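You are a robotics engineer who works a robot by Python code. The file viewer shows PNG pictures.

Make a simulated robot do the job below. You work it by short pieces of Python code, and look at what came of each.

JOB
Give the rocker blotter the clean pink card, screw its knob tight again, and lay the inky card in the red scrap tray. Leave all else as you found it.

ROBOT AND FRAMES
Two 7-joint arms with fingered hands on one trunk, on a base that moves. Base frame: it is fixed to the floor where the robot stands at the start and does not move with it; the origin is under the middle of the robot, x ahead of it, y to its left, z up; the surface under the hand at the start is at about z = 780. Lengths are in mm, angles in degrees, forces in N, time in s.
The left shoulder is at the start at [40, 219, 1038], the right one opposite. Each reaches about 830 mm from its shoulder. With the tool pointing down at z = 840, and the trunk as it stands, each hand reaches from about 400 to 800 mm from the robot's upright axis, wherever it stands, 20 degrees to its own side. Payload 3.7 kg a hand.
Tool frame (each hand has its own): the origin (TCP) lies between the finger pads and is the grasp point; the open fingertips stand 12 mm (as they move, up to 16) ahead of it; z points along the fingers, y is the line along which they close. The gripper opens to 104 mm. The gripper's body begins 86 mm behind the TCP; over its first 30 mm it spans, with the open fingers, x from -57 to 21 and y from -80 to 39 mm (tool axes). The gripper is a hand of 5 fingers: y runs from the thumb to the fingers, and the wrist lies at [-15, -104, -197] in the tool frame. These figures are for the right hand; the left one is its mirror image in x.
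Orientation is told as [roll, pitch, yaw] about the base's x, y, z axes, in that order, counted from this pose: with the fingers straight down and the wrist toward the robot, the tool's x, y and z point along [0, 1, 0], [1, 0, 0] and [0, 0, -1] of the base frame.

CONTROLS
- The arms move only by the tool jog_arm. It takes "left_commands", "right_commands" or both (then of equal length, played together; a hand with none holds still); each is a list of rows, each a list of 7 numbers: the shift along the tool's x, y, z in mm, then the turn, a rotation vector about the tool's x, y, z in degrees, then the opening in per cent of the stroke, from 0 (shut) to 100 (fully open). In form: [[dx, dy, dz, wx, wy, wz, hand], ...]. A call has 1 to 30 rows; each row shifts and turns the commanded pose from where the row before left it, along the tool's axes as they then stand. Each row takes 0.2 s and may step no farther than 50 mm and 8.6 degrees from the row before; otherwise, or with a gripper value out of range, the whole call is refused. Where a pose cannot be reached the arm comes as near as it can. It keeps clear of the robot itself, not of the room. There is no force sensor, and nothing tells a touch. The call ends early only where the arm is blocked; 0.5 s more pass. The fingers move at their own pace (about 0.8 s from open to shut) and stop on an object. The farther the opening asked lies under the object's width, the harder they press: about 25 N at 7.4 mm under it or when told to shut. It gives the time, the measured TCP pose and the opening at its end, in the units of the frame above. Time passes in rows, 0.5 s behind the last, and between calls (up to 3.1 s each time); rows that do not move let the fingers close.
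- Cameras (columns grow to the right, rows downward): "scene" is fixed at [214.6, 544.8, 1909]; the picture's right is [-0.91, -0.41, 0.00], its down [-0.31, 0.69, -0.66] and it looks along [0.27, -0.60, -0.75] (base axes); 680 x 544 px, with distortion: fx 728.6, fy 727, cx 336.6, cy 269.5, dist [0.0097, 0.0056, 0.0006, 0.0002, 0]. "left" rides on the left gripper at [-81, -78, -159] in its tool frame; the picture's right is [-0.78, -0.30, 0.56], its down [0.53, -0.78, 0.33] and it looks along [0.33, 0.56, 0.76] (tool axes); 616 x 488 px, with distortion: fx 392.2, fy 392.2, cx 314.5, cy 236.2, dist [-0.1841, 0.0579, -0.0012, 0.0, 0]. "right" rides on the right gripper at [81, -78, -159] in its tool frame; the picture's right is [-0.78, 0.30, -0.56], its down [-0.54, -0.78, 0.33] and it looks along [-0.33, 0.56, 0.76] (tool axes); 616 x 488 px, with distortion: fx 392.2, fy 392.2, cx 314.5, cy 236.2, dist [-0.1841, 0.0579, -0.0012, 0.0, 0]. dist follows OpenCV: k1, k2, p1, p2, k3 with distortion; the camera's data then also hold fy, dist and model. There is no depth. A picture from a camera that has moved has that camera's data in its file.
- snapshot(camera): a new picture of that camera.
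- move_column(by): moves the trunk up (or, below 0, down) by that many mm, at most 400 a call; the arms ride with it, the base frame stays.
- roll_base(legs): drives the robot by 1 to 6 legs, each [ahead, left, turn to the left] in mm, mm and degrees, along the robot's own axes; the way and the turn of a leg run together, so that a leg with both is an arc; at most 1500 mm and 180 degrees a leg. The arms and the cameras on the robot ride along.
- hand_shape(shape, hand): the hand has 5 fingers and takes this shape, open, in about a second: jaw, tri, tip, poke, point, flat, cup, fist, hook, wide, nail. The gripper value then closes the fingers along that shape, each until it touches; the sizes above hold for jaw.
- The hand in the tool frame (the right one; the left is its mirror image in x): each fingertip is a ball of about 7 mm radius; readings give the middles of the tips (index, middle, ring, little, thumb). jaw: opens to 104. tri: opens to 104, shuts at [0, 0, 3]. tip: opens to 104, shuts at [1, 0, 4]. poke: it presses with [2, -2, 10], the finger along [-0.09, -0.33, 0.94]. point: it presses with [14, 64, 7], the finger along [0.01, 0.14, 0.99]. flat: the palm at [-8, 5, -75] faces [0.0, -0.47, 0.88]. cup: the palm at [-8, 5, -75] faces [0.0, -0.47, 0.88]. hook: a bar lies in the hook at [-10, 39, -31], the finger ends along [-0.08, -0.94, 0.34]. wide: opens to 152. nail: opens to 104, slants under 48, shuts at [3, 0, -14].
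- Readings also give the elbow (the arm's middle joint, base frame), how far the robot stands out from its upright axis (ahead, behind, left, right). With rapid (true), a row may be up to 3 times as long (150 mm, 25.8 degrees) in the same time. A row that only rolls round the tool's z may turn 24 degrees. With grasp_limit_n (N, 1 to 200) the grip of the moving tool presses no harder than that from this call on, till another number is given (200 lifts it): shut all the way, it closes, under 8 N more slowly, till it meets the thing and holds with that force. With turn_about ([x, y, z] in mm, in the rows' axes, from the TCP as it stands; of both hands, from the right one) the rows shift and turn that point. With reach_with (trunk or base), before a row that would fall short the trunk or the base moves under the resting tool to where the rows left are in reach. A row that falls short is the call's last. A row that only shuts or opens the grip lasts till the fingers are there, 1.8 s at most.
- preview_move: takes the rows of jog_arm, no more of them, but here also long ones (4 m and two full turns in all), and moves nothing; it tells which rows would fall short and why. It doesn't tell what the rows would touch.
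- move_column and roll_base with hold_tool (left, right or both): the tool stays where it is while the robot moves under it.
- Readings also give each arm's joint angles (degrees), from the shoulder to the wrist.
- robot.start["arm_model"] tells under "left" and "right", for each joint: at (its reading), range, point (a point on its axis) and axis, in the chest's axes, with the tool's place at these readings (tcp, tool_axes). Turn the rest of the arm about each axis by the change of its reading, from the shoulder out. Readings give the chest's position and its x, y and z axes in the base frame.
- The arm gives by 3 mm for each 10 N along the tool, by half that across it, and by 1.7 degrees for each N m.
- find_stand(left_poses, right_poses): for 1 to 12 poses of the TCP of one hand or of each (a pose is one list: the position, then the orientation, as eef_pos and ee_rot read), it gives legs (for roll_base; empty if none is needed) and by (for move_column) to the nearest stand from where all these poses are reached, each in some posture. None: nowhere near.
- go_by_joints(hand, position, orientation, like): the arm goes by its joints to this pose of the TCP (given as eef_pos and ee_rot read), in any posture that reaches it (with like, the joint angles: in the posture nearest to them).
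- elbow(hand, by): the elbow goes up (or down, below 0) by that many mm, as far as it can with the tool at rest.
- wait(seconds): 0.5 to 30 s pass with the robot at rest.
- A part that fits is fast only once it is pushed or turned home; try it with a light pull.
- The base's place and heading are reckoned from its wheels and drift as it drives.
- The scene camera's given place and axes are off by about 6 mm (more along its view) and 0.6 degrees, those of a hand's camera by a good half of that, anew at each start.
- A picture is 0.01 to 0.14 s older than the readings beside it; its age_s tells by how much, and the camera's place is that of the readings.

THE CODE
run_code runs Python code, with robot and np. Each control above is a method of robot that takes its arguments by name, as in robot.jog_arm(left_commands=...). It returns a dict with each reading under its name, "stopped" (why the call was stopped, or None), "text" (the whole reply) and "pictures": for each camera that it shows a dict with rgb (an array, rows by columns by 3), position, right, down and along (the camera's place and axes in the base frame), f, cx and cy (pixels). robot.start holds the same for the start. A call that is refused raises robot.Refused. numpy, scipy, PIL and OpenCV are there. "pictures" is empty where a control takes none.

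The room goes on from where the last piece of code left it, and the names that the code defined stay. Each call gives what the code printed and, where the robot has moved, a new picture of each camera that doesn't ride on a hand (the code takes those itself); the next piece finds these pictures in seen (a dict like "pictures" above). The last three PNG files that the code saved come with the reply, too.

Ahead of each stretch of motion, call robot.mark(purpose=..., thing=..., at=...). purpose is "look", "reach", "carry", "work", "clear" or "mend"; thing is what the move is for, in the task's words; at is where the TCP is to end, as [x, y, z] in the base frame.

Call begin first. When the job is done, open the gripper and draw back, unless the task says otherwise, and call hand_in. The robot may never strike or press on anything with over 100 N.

Request:
begin()

```text
The code runs in /workdir/runs/start0.
time_s: 0.0
left_eef_pos: [453.7, -26.5, 984.2]
left_ee_rot: [0.1, 0.0, 0.1]
left_opening: 103.6
left_shape: jaw
left_fingertips: [[-5.5, 58.1, 2.5], [10.6, 58.8, 3.9], [28.0, 60.1, -0.1], [42.6, 57.4, -19.6], [-0.7, -59.0, 2.1]]
left_joint angles: [89.4, 8.7, -61.7, 103.3, 55.0, -115.2, 77.0]
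left_elbow: [354.1, 248.8, 1043.7]
right_eef_pos: [305.7, -387.2, 967.2]
right_ee_rot: [0.1, 0.0, 0.0]
right_opening: 103.7
right_shape: jaw
right_fingertips: [[6.3, 57.8, 3.7], [-11.3, 58.7, 3.3], [-28.8, 59.0, 0.3], [-42.9, 55.8, -19.7], [0.2, -59.3, 2.6]]
right_joint angles: [40.3, 133.6, -32.3, 134.4, 111.7, -43.8, 20.6]
right_elbow: [-83.3, -454.8, 1208.2]
trunk travel left (down, up): [-275.0, 196.0]
robot x, y, heading: [3.3, -2.6, -0.2]
stands out: [530.0, 410.0, 312.0, 532.0]
chest position: [-0.9, -2.3, 1037.1]
chest axes: [[1.0, 0.0, -0.0003], [0.0, 1.0, 0.0018], [0.0003, -0.0018, 1.0]]
at 0 s; pictures: scene
```

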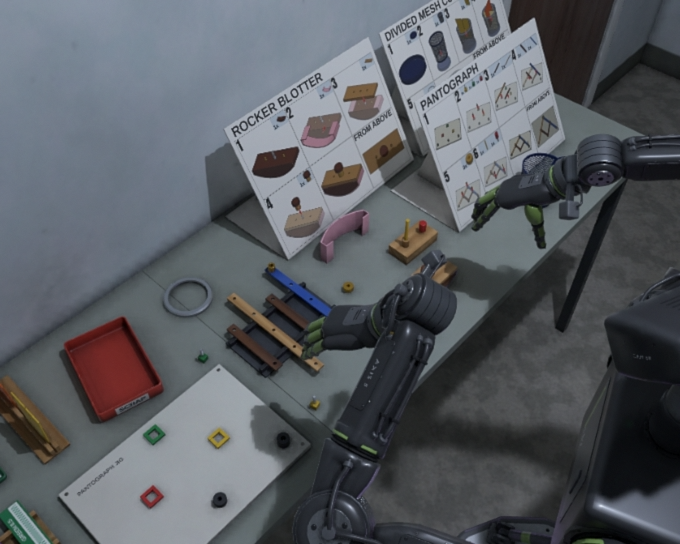

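```python
import numpy as np, cv2
from PIL import Image
print(robot.start.keys())
print(robot.start['arm_model'])
P={}
for c in ['scene','left','right']:
    r=robot.snapshot(camera=c)
    p=r['pictures'][c]; P[c]=p
    print(c,{k:v for k,v in p.items() if k!='rgb'})
im=Image.fromarray(P['scene']['rgb']); im.resize((1360,1088),Image.LANCZOS).save('s.png')
Image.fromarray(P['left']['rgb']).resize((1232,976),Image.LANCZOS).save('l.png')
Image.fromarray(P['right']['rgb']).resize((1232,976),Image.LANCZOS).save('r.png')
```

```text
dict_keys(['stopped', 'text', 'time_s', 'left_eef_pos', 'left_ee_rot', 'left_opening', 'left_shape', 'left_fingertips', 'left_joint angles', 'left_elbow', 'right_eef_pos', 'right_ee_rot', 'right_opening', 'right_shape', 'right_fingertips', 'right_joint angles', 'right_elbow', 'trunk travel left (down, up)', 'robot x, y, heading', 'stands out', 'chest position', 'chest axes', 'pictures', 'arm_model'])
{'left': {'at': [89.42, 8.69, -61.68, 103.3, 55.03, -115.16, 77.01], 'range': [[-66.0, 170.0], [-23.0, 147.0], [-147.0, 147.0], [2.0, 144.0], [-164.0, 164.0], [-115.0, 115.0], [-172.0, 172.0]], 'point': [[39.7, 152.5, 0.3], [39.7, 221.0, 0.2], [133.8, 235.4, -0.7], [356.0, 251.5, 6.5], [367.1, 167.9, 52.0], [348.5, -7.4, 144.4], [381.6, -7.6, 100.5]], 'axis': [[0.0, -1.0, 0.0018], [0.0099, 0.0018, 0.9999], [-0.9885, -0.1511, 0.01], [0.063, -0.4705, -0.8802], [0.0934, 0.8808, -0.4641], [-0.7781, -0.2262, -0.586], [-0.6019, 0.002, 0.7985]], 'slides': [False, False, False, False, False, False, False], 'tcp': [453.0, -22.9, -52.8], 'tool_axes': [[0.0, 1.0, -0.0025], [1.0, 0.0, 0.0002], [0.0002, -0.0025, -1.0]]}, 'right': {'at': [40.32, 133.59, -32.28, 134.37, 111.7, -43.75, 20.6], 'range': [[-66.0, 170.0], [-23.0, 147.0], [-147.0, 147.0], [2.0, 144.0], [-164.0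, 164.0], [-115.0, 115.0], [-172.0, 172.0]], 'point': [[39.7, -148.8, 0.9], [39.7, -217.3, 1.0], [-2.8, -286.1, 51.1], [-83.9, -454.1, 173.2], [11.4, -446.8, 166.7], [200.9, -398.5, 129.3], [234.0, -398.6, 85.4]], 'axis': [[0.0, -1.0, 0.0018], [-0.7623, -0.0011, -0.6472], [-0.4463, -0.7233, 0.5269], [0.0108, 0.5844, 0.8114], [0.9517, 0.2429, -0.1876], [0.2809, -0.9355, 0.2143], [0.6021, -0.0021, -0.7984]], 'slides': [False, False, False, False, False, False, False], 'tcp': [305.4, -384.0, -67.9], 'tool_axes': [[0.0, 1.0, -0.0026], [1.0, 0.0, 0.0003], [0.0003, -0.0026, -1.0]]}}
scene {'position': array([ 214.6,  544.8, 1909. ]), 'right': array([-0.9101, -0.4144,  0.    ]), 'down': array([-0.3127,  0.6867, -0.6563]), 'along': array([ 0.272 , -0.5973, -0.7545]), 'f': 728.6, 'cx': 336.6, 'cy': 269.5, 'fy': 727.0, 'dist': array([0.0097, 0.0056, 0.0006, 0.0002, 0.    ]), 'model': 'radial', 'age_s': 0.029}
left {'position': array([ 376.4, -110.1, 1141.4]), 'right': array([-0.2963, -0.7764, -0.5562]), 'down': array([-0.7771,  0.5345, -0.3323]), 'along': array([ 0.5553,  0.3337, -0.7617]), 'f': 392.2, 'cx': 314.5, 'cy': 236.2, 'fy': 392.2, 'dist': array([-0.1841,  0.0579, -0.0012,  0.    ,  0.    ]), 'model': 'radial', 'age_s': 0.031}
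right {'position': array([ 225.9, -305.4, 1126.3]), 'right': array([ 0.2968, -0.7764,  0.556 ]), 'down': array([-0.7766, -0.535 , -0.3327]), 'along': array([ 0.5557, -0.333 , -0.7618]), 'f': 392.2, 'cx': 314.5, 'cy': 236.2, 'fy': 392.2, 'dist': array([-0.1841,  0.0579, -0.0012,  0.    ,  0.    ]), 'model': 'radial', 'age_s': 0.028}
at 0 s; pictures: s.png, l.png, r.png
```

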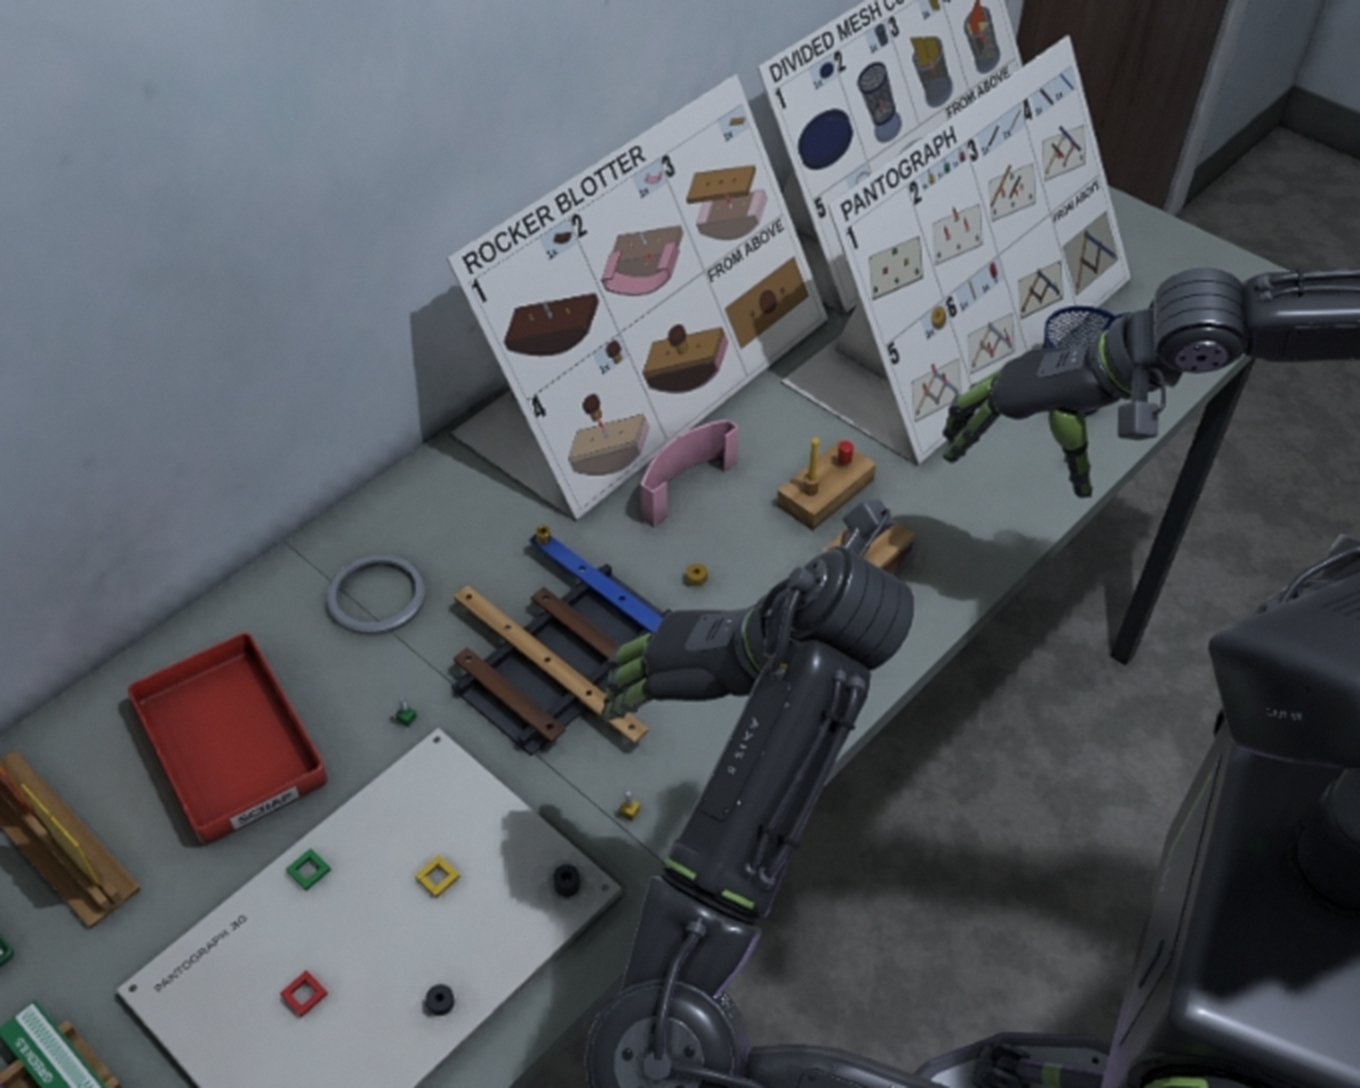

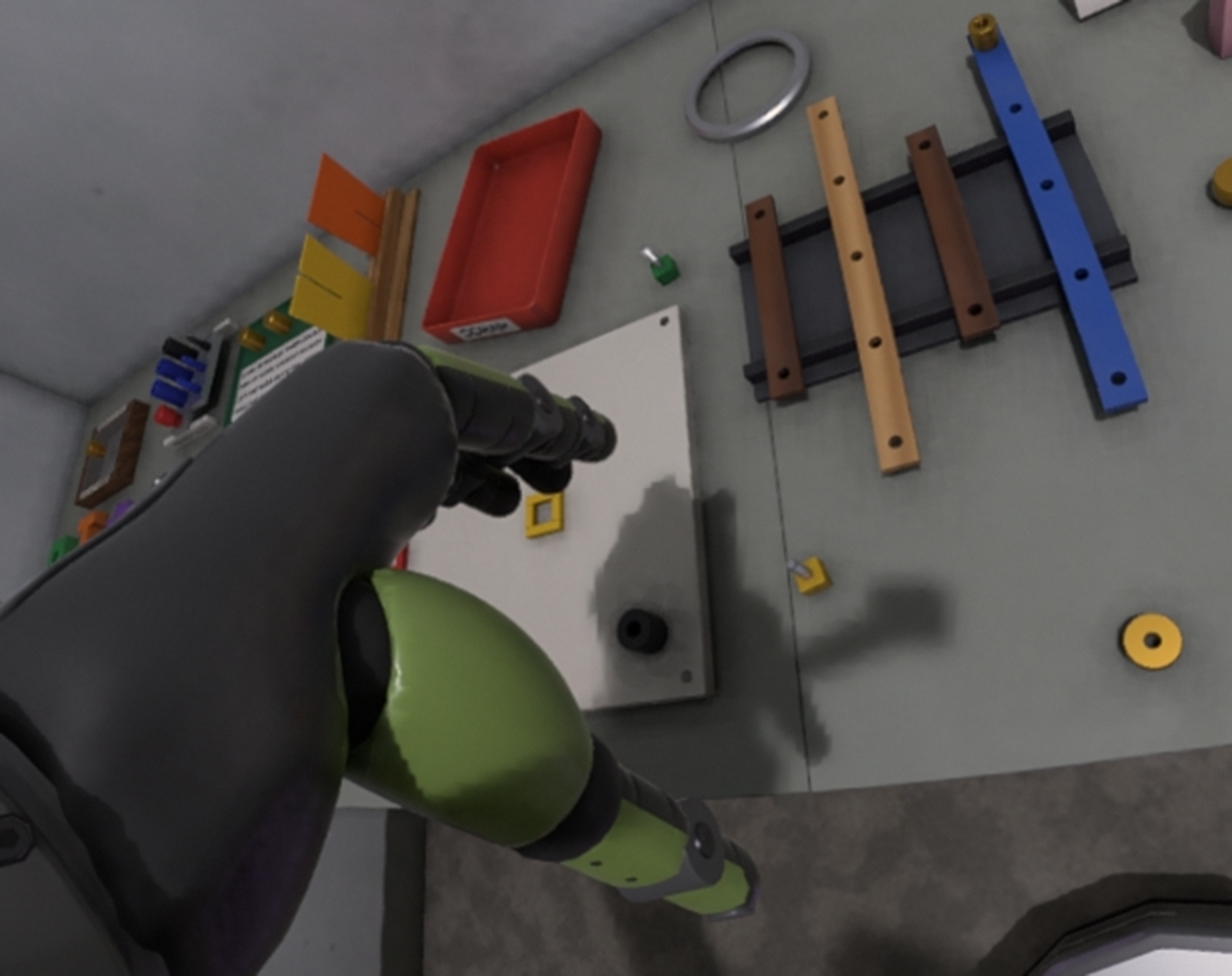

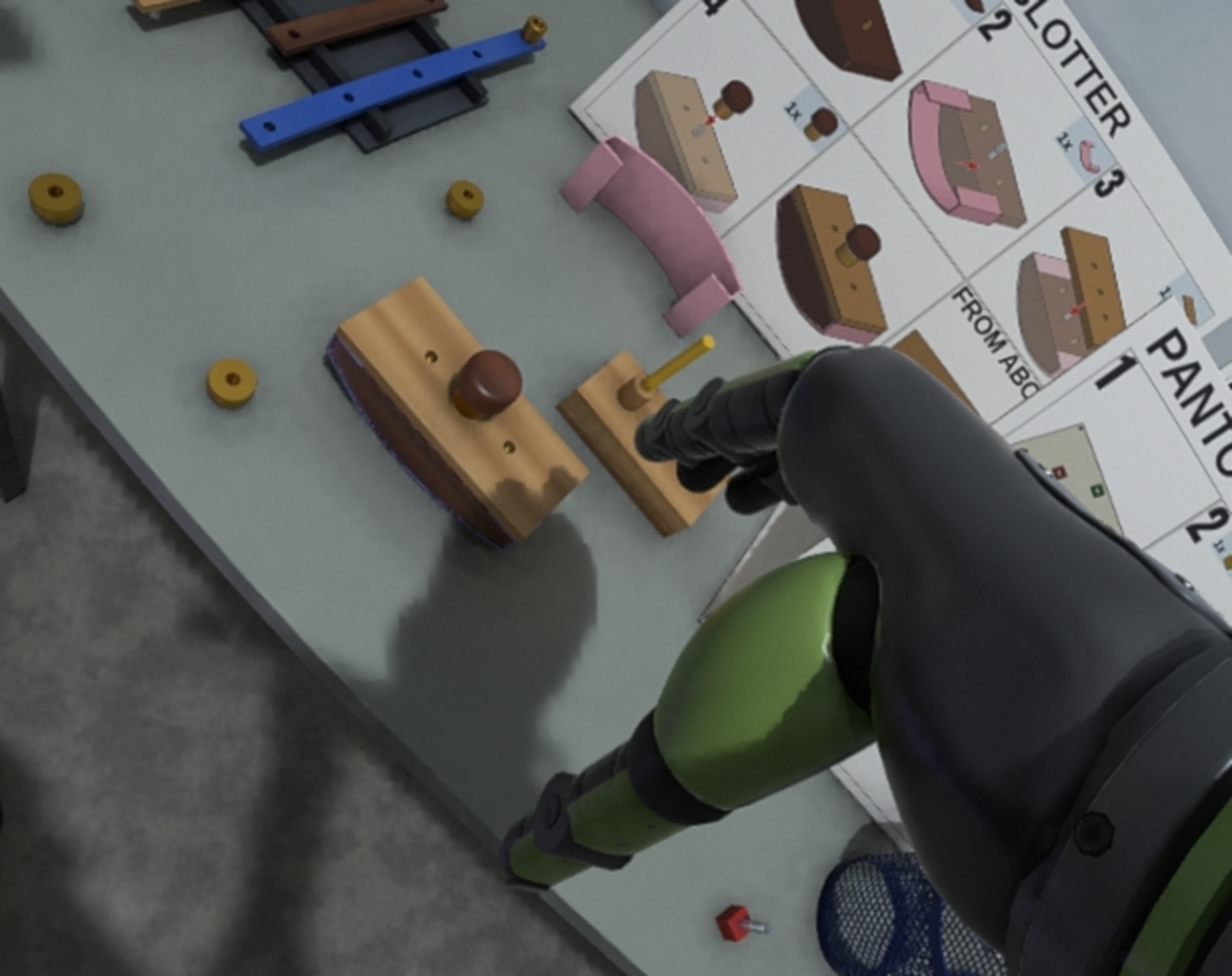

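```python
def crop(p,x0,y0,x1,y1,s,name):
    a=p['rgb'] if isinstance(p,dict) else p
    im=Image.fromarray(a[y0:y1,x0:x1]).resize((int((x1-x0)*s),int((y1-y0)*s)),Image.BICUBIC); im.save(name); return im
crop(P['scene'],215,25,425,275,5,'a.png')
crop(P['right'],140,110,320,290,6,'b.png')
crop(P['right'],270,0,616,220,4,'c.png')
```

```text
at 0 s; pictures: a.png, b.png, c.png
```

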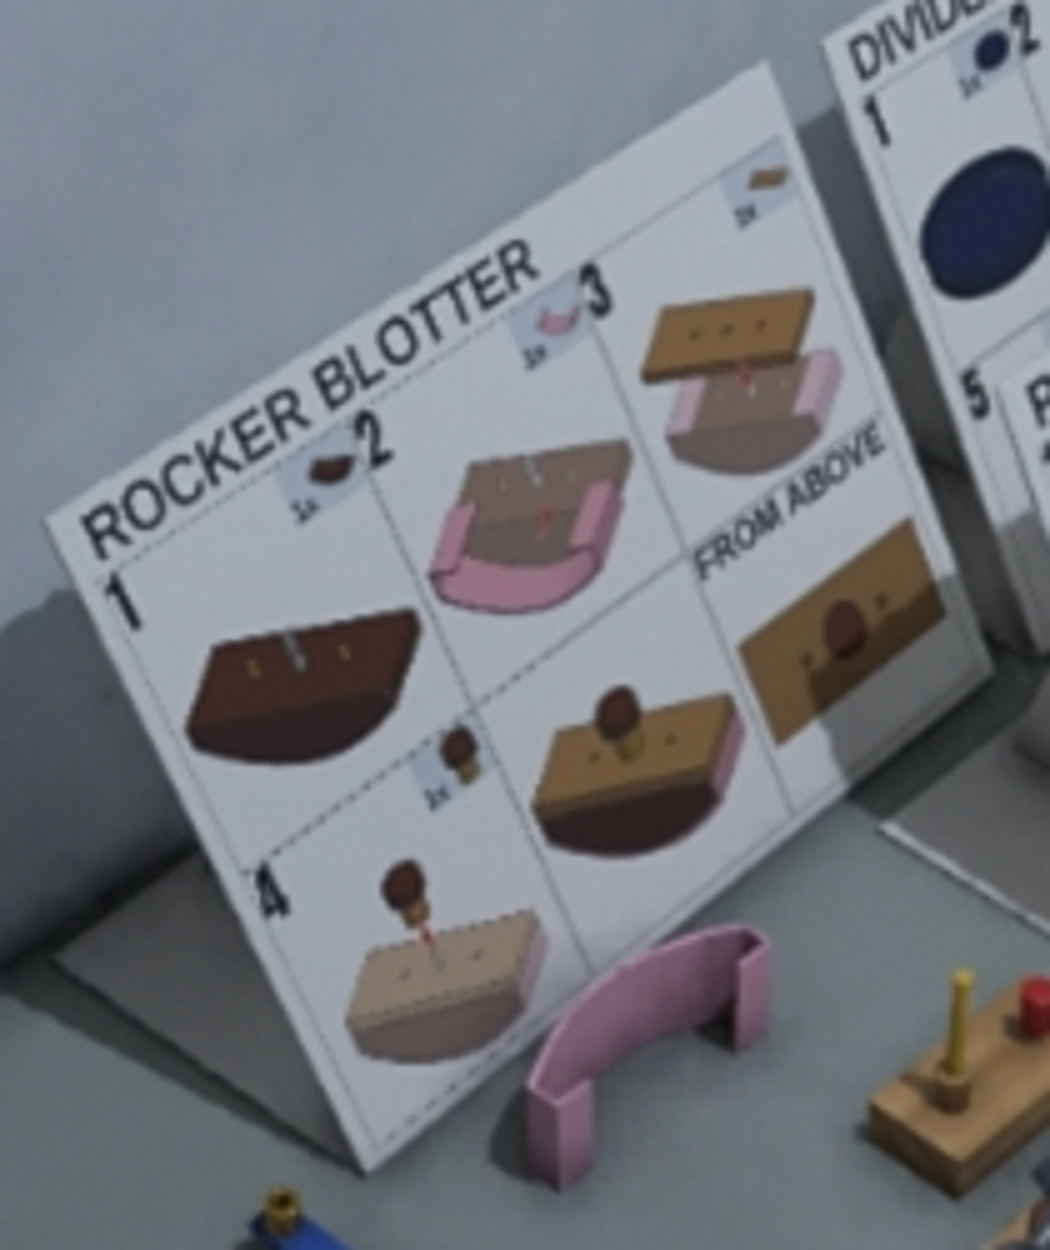

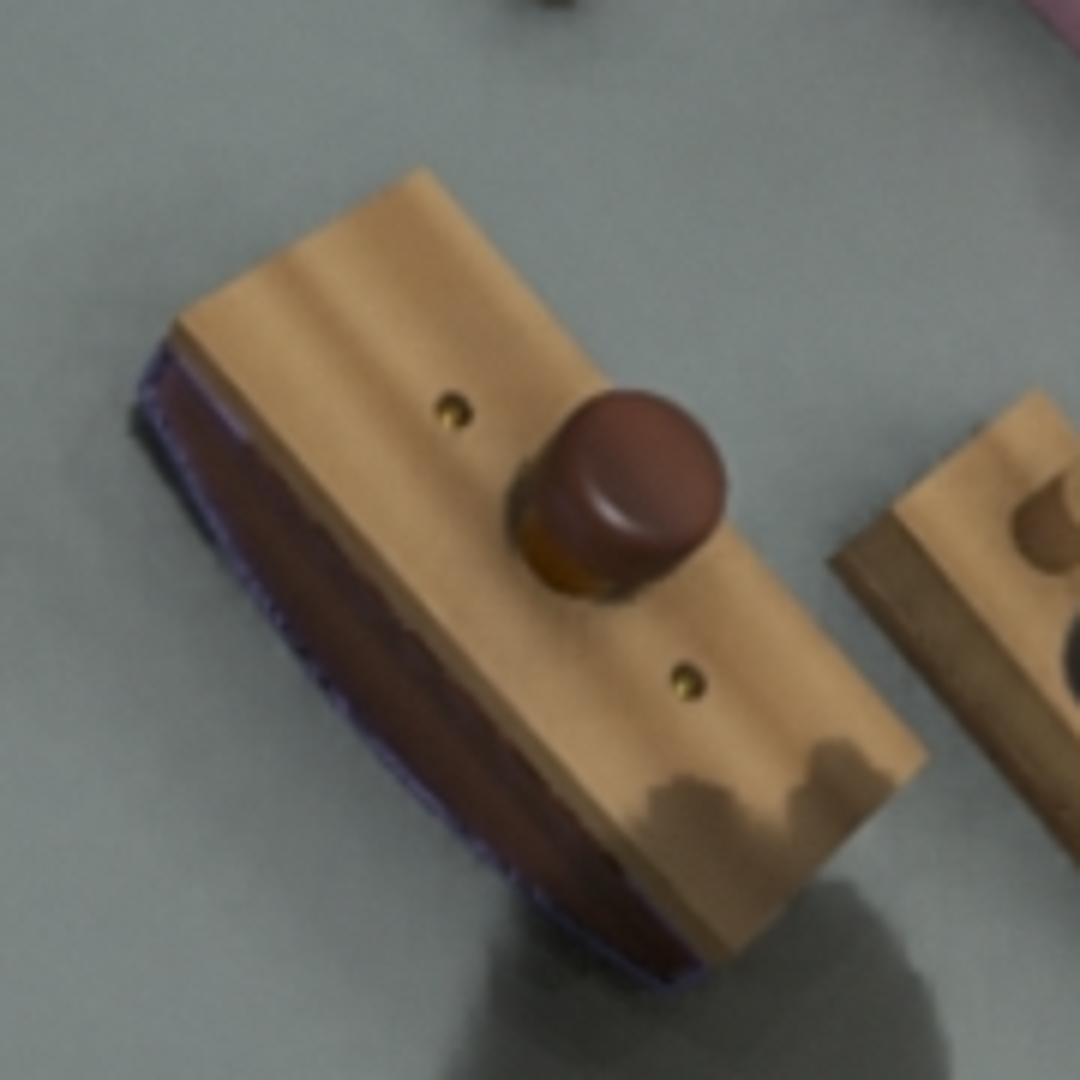

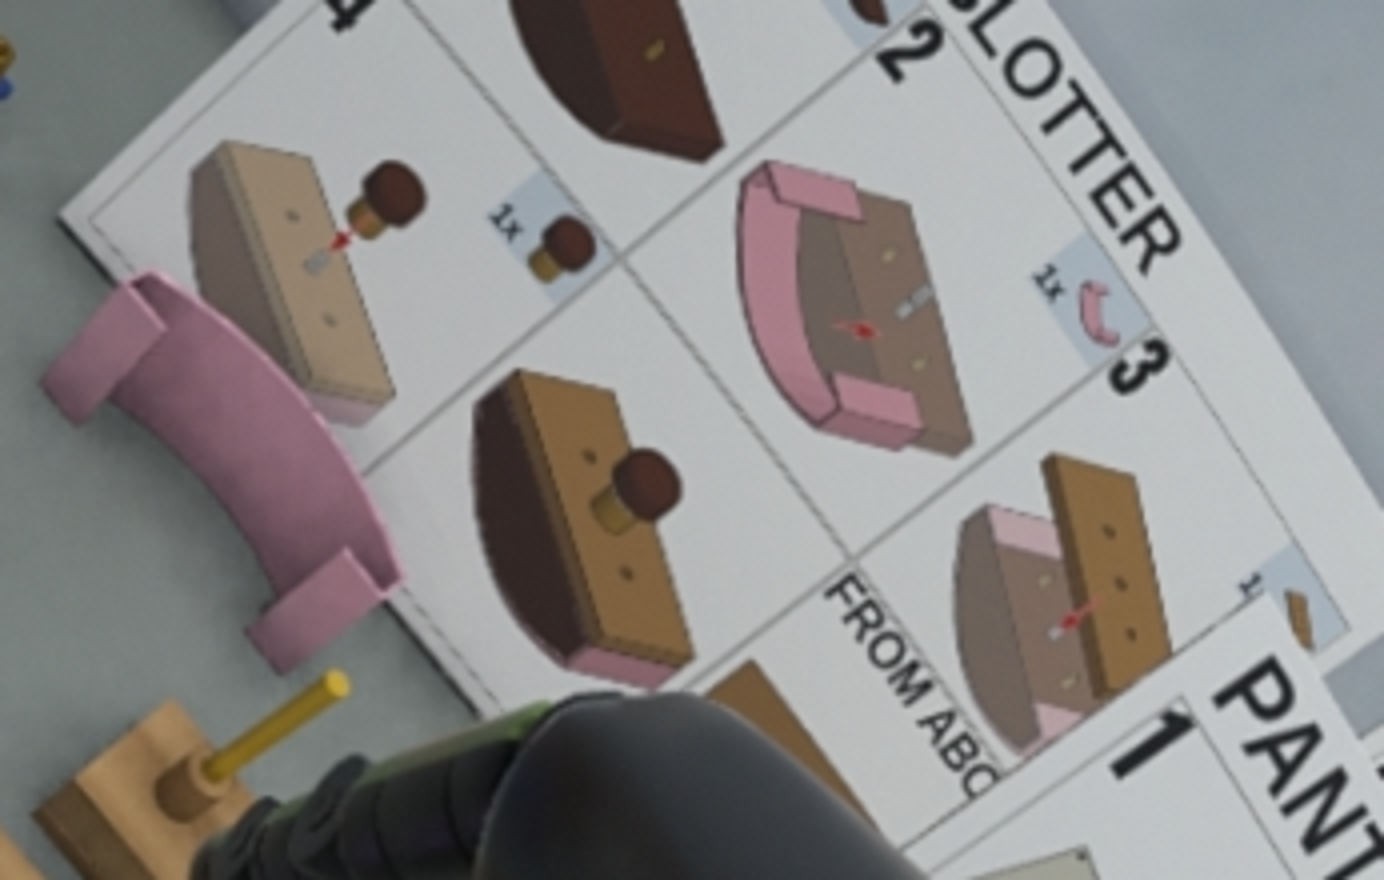

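```python
from scipy.spatial.transform import Rotation as Rot
from scipy.optimize import least_squares
np.set_printoptions(precision=2,suppress=True,linewidth=160)
def Kd(p): return np.array([[p['f'],0,p['cx']],[0,p['fy'],p['cy']],[0,0,1.]]), np.array(p['dist'],float)
def Rc(p):
    M=np.stack([p['right'],p['down'],p['along']],1); u,s,vt=np.linalg.svd(M); return u@vt
def ray(p,uv):
    K,d=Kd(p)
    q=cv2.undistortPointsIter(np.array(uv,float).reshape(-1,1,2),K,d,None,None,(cv2.TERM_CRITERIA_COUNT|cv2.TERM_CRITERIA_EPS,100,1e-9)).reshape(-1,2)[0]
    v=Rc(p)@np.array([q[0],q[1],1]); return np.array(p['position'],float),v/np.linalg.norm(v)
def onz(p,uv,z):
    o,v=ray(p,uv); return o+v*(z-o[2])/v[2]
def proj(p,X):
    X=np.array(X,float).reshape(-1,3); Y=(X-p['position'])@Rc(p)
    x=Y[:,0]/Y[:,2]; y=Y[:,1]/Y[:,2]; k1,k2,p1,p2,k3=p['dist']; r2=x*x+y*y
    f=1+k1*r2+k2*r2*r2+k3*r2**3
    xd=x*f+2*p1*x*y+p2*(r2+2*x*x); yd=y*f+p1*(r2+2*y*y)+2*p2*x*y
    return np.stack([p['f']*xd+p['cx'],p['fy']*yd+p['cy']],1)
def tri(obs):
    A=np.zeros((3,3));b=np.zeros(3);R=[]
    for p,uv in obs:
        o,v=ray(p,uv);M=np.eye(3)-np.outer(v,v);A+=M;b+=M@o;R.append((o,M))
    X=np.linalg.solve(A,b);return X,[round(float(np.linalg.norm(M@(X-o))),1) for o,M in R]
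from PIL import ImageDraw
def gcrop(p,x0,y0,x1,y1,s,name,pts=None,lines=None,step=10,gain=1.0,gamma=1.0):
    a=p['rgb'].astype(float)
    a=np.clip(255*(a/255*gain)**gamma,0,255).astype(np.uint8)
    im=Image.fromarray(a[y0:y1,x0:x1]).resize((int((x1-x0)*s),int((y1-y0)*s)),Image.BICUBIC)
    d=ImageDraw.Draw(im)
    T=lambda u,v:((u-x0+.5)*s,(v-y0+.5)*s)
    for u in range((x0//step+1)*step,x1,step):
        X,_=T(u,0); d.line([(X,0),(X,8)],fill=(255,255,0)); d.text((X+2,8),str(u),fill=(255,255,0))
    for v in range((y0//step+1)*step,y1,step):
        _,Y=T(0,v); d.line([(0,Y),(8,Y)],fill=(255,255,0)); d.text((10,Y-5),str(v),fill=(255,255,0))
    if pts is not None:
        for u,v in pts:
            X,Y=T(u,v); d.line([(X-4,Y),(X+4,Y)],fill=(0,255,0)); d.line([(X,Y-4),(X,Y+4)],fill=(0,255,0))
    if lines is not None:
        for L in lines:
            d.line([T(u,v) for u,v in L],fill=(0,255,255),width=1)
    im.save(name)
def c2(x,y): return ((x+.0)/2-.5,(y+.0)/2-.5)
S,L,Rr=P['scene'],P['left'],P['right']
for n,obs in {
 'blue hole end':[(L,c2(1118,378)),(Rr,c2(269,127))],
 'blue hole 2':[(L,c2(1081,274)),(Rr,c2(348,97))],
 'blue hole 3':[(L,c2(1047,185)),(Rr,c2(417,73)),(S,c2(622,597))],
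 'blue hole 4':[(L,c2(1015,107)),(Rr,c2(476,54)),(S,c2(582,568))],
 'washer':[(L,c2(1152,640)),(Rr,c2(56,191))],
 'sheet corner':[(L,c2(1080,19)),(Rr,c2(570,108)),(S,c2(577,518))],
 'washer2':[(Rr,c2(468,194)),(S,c2(696,571))],
 'pencil top':[(Rr,c2(709,342)),(S,c2(815,441))],
 'board corner hole':[(L,c2(664,321)),(S,c2(437,740))],
 'board corner hole2':[(L,c2(686,677)),(S,c2(605,888))],
}.items(): print(n,*tri(obs))
gcrop(S,305,195,385,275,12,'a.png',step=5)
gcrop(Rr,270,55,385,180,9,'b.png',step=5)
```

```text
blue hole end [ 520.13 -190.58  795.52] [1.5, 1.5]
blue hole 2 [ 572.59 -208.1   796.57] [2.3, 2.3]
blue hole 3 [ 620.56 -228.61  807.3 ] [4.1, 7.7, 10.1]
blue hole 4 [ 673.29 -246.09  806.26] [3.4, 8.6, 9.7]
washer [ 421.4  -141.13  786.38] [0.3, 0.3]
sheet corner [ 715.99 -315.61  788.02] [3.6, 8.7, 10.7]
washer2 [ 571.33 -297.16  799.47] [8.3, 8.3]
pencil top [ 507.44 -435.67  880.06] [8.6, 8.6]
board corner hole [703.08 -20.63 806.89] [3.7, 3.7]
board corner hole2 [502.18  46.37 808.83] [2.5, 2.5]
at 0 s; pictures: a.png, b.png
```

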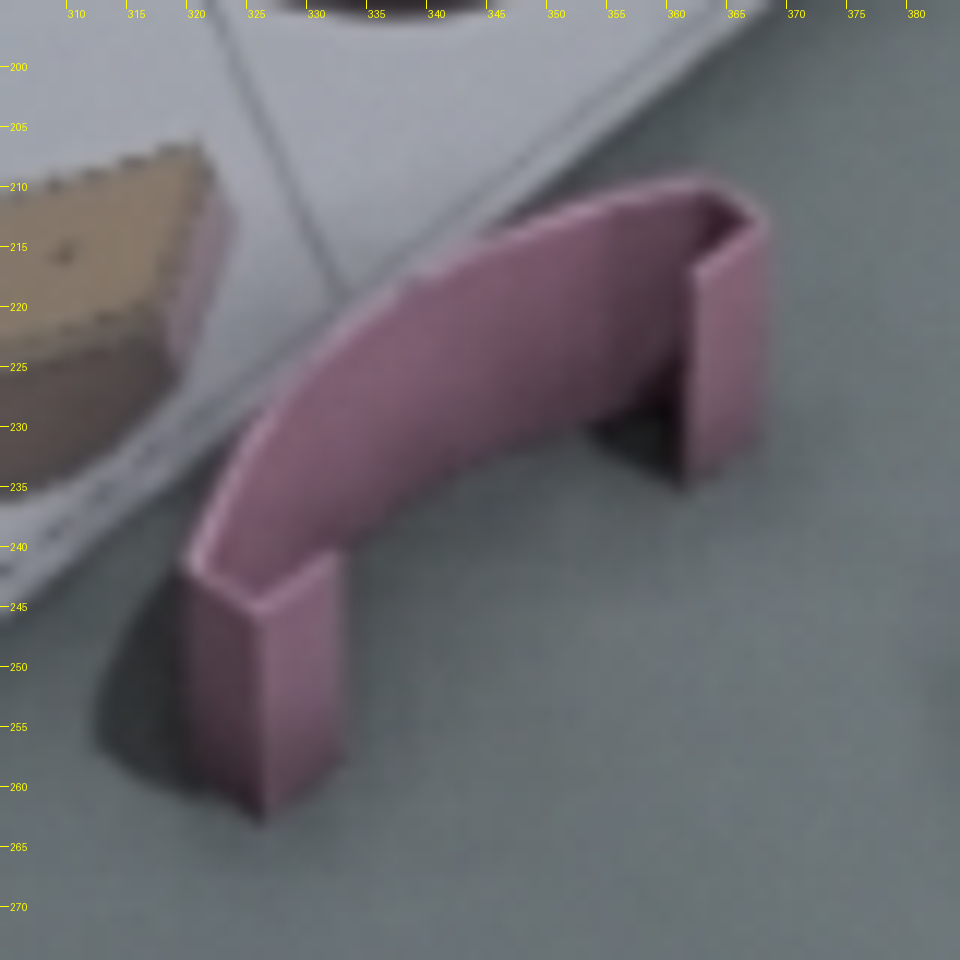

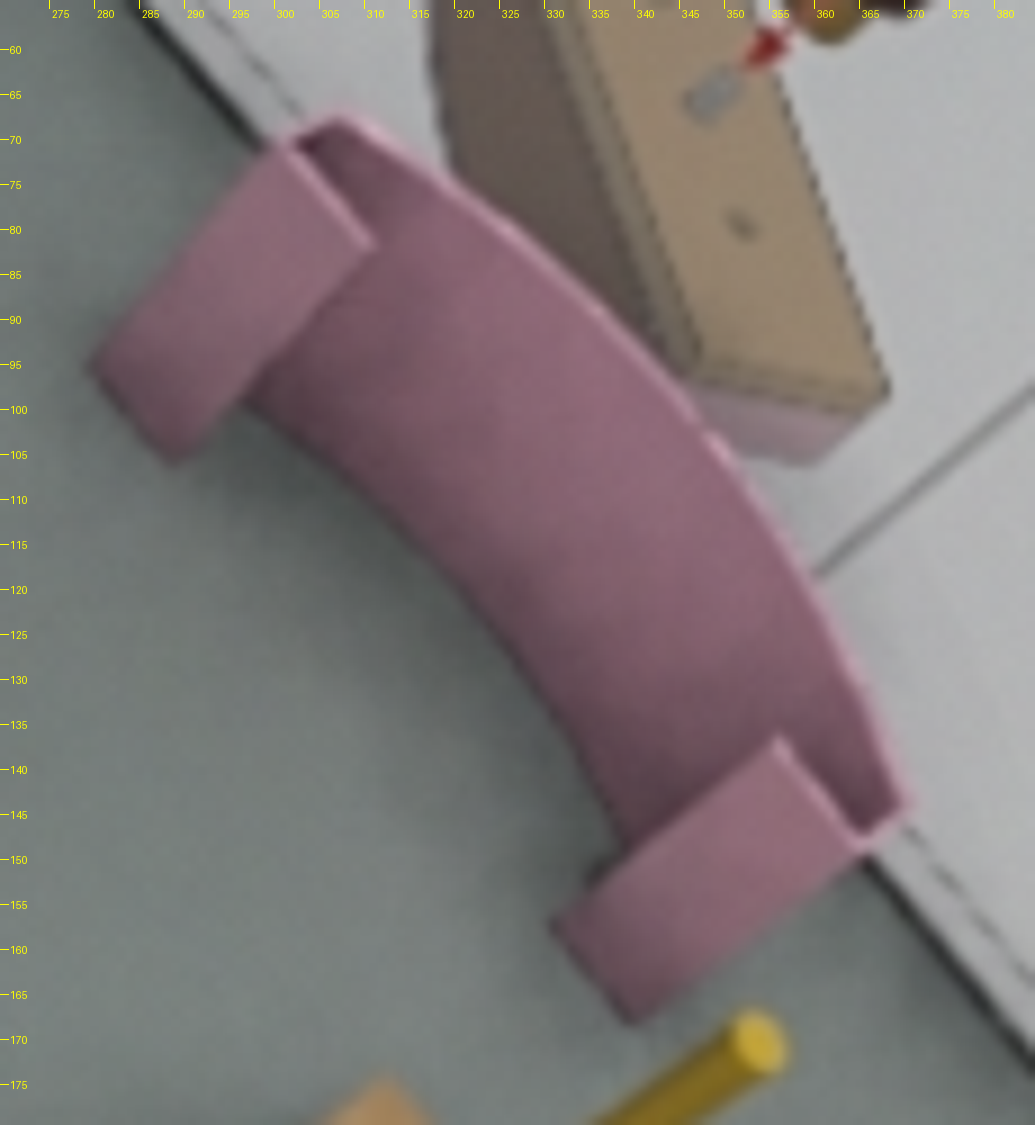

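```python
zt=780
def height(p,base,uv):
    # z of point vertically above base seen at uv
    o,v=ray(p,uv); A=np.stack([v,-np.array([0,0,1.])],1); t=np.linalg.lstsq(A,base-o,rcond=None)[0]; return t[1], np.linalg.norm(A@t-(base-o))
for b,t in [((279.5,95),(300,71)),((289,106),(311,81.5)),((331,157),(356,136.5)),((339.5,168),(365,149.5))]:
    B=onz(Rr,b,zt); print(B,height(Rr,B,t))
for uv in [(307,67),(370.5,144),(345,98),(300,71),(365,149.5)]: print(uv,onz(Rr,uv,zt+50))
gcrop(Rr,150,125,310,285,7,'a.png',step=5,gamma=0.8)
f=lambda x,y:(140+x/6-.5,110+y/6-.5)
for z in [815,820,825]:
    C=[onz(Rr,f(*q),z) for q in [(177,320),(424,168),(928,757),(736,953)]]
    print(z,np.array(C)[:,:2].ravel(),[round(np.linalg.norm(C[i]-C[(i+1)%4]),1) for i in range(4)])
    print('  holes',onz(Rr,f(453,411),z),onz(Rr,f(687,683),z))
```

```text
[ 635.01 -337.84  780.  ] (np.float64(50.26920880563731), np.float64(0.34818108017298943))
[ 629.29 -356.02  780.  ] (np.float64(52.57188254936181), np.float64(0.013001988542014285))
[ 600.97 -438.18  780.  ] (np.float64(52.68065540214433), np.float64(0.1485797258703181))
[ 594.3  -455.36  780.  ] (np.float64(51.56328820966392), np.float64(0.8582071204968847))
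(307, 67) [ 651.21 -342.9   830.  ]
(370.5, 144) [ 611.56 -461.87  830.  ]
(345, 98) [ 652.01 -405.52  830.  ]
(300, 71) [ 635.36 -338.22  830.  ]
(365, 149.5) [ 595.93 -456.95  830.  ]
815 [ 428.25 -282.29  479.79 -299.18  439.19 -420.45  388.81 -403.79] [np.float64(54.2), np.float64(127.9), np.float64(53.1), np.float64(127.7)]
  holes [ 443.   -324.45  815.  ] [ 425.   -377.96  815.  ]
820 [ 425.   -282.66  475.71 -299.28  435.77 -418.6   386.19 -402.21] [np.float64(53.4), np.float64(125.8), np.float64(52.2), np.float64(125.7)]
  holes [ 439.51 -324.15  820.  ] [ 421.81 -376.8   820.  ]
825 [ 421.75 -283.03  471.63 -299.38  432.34 -416.75  383.58 -400.63] [np.float64(52.5), np.float64(123.8), np.float64(51.4), np.float64(123.6)]
  holes [ 436.03 -323.84  825.  ] [ 418.61 -375.63  825.  ]
at 0 s; pictures: a.png
```

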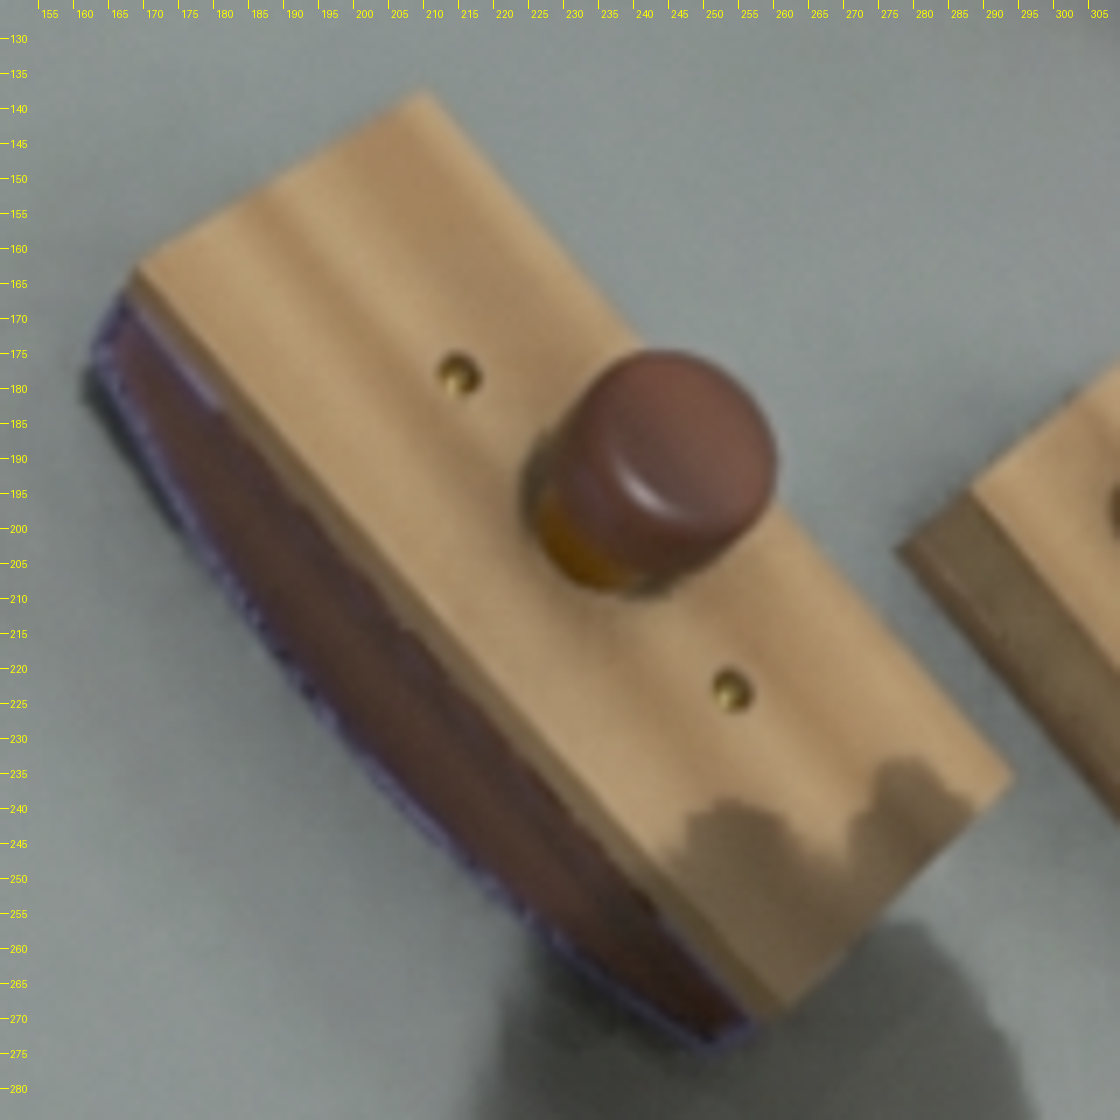

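```python
import time
TH=np.radians(-18.4)
Wv=np.array([np.cos(TH),np.sin(TH),0]); Av=np.array([-np.sin(TH),np.cos(TH),0]); Zv=np.array([0,0,1.])
O=np.array([427.3,-350.,0]); RT=np.stack([Wv,Av,Zv],1)
def T2B(q): return O+RT@np.array(q,float)
def B2T(X): return (np.array(X,float)-O)@RT
def ortho(p,z,w0,w1,a0,a1,s):
    ws=np.arange(w1,w0,-1/s); as_=np.arange(a1,a0,-1/s)
    Wg,Ag=np.meshgrid(ws,as_,indexing='ij')
    X=O+Wg[...,None]*Wv+Ag[...,None]*Av+z*Zv
    Y=(X.reshape(-1,3)-p['position'])@Rc(p)
    uv=proj(p,X.reshape(-1,3)); bad=(Y[:,2]<1)|(np.hypot(Y[:,0],Y[:,1])/np.maximum(Y[:,2],1)>1.3); uv[bad]=-10
    uv=uv.reshape(*Wg.shape,2).astype(np.float32)
    im=Image.fromarray(cv2.remap(p['rgb'],uv[...,0],uv[...,1],cv2.INTER_CUBIC)); d=ImageDraw.Draw(im)
    st=50 if s<4 else 10
    for w in range(int(np.ceil(w0/st))*st,int(w1),st):
        d.line([(0,(w1-w)*s),(10,(w1-w)*s)],fill='yellow'); d.text((12,(w1-w)*s-5),str(w),fill='yellow')
        for a in range(int(np.ceil(a0/st))*st,int(a1),st):
            x,y=(a1-a)*s,(w1-w)*s; d.ellipse([x-1,y-1,x+1,y+1],fill='cyan')
    for a in range(int(np.ceil(a0/st))*st,int(a1),st):
        d.line([((a1-a)*s,0),((a1-a)*s,10)],fill='yellow'); d.text(((a1-a)*s-8,12),str(a),fill='yellow')
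    return im
ortho(Rr,780,-150,350,-400,300,2).save('a.png')
ortho(L,780,-150,450,50,800,1.8).save('b.png')
ortho(S,780,-500,500,-600,900,0.95).save('c.png')
print(B2T([0,0,0]),B2T([507,-435,880]))
```

```text
[-515.93  197.23    0.  ] [102.46 -55.5  880.  ]
at 0 s; pictures: a.png, b.png, c.png
```

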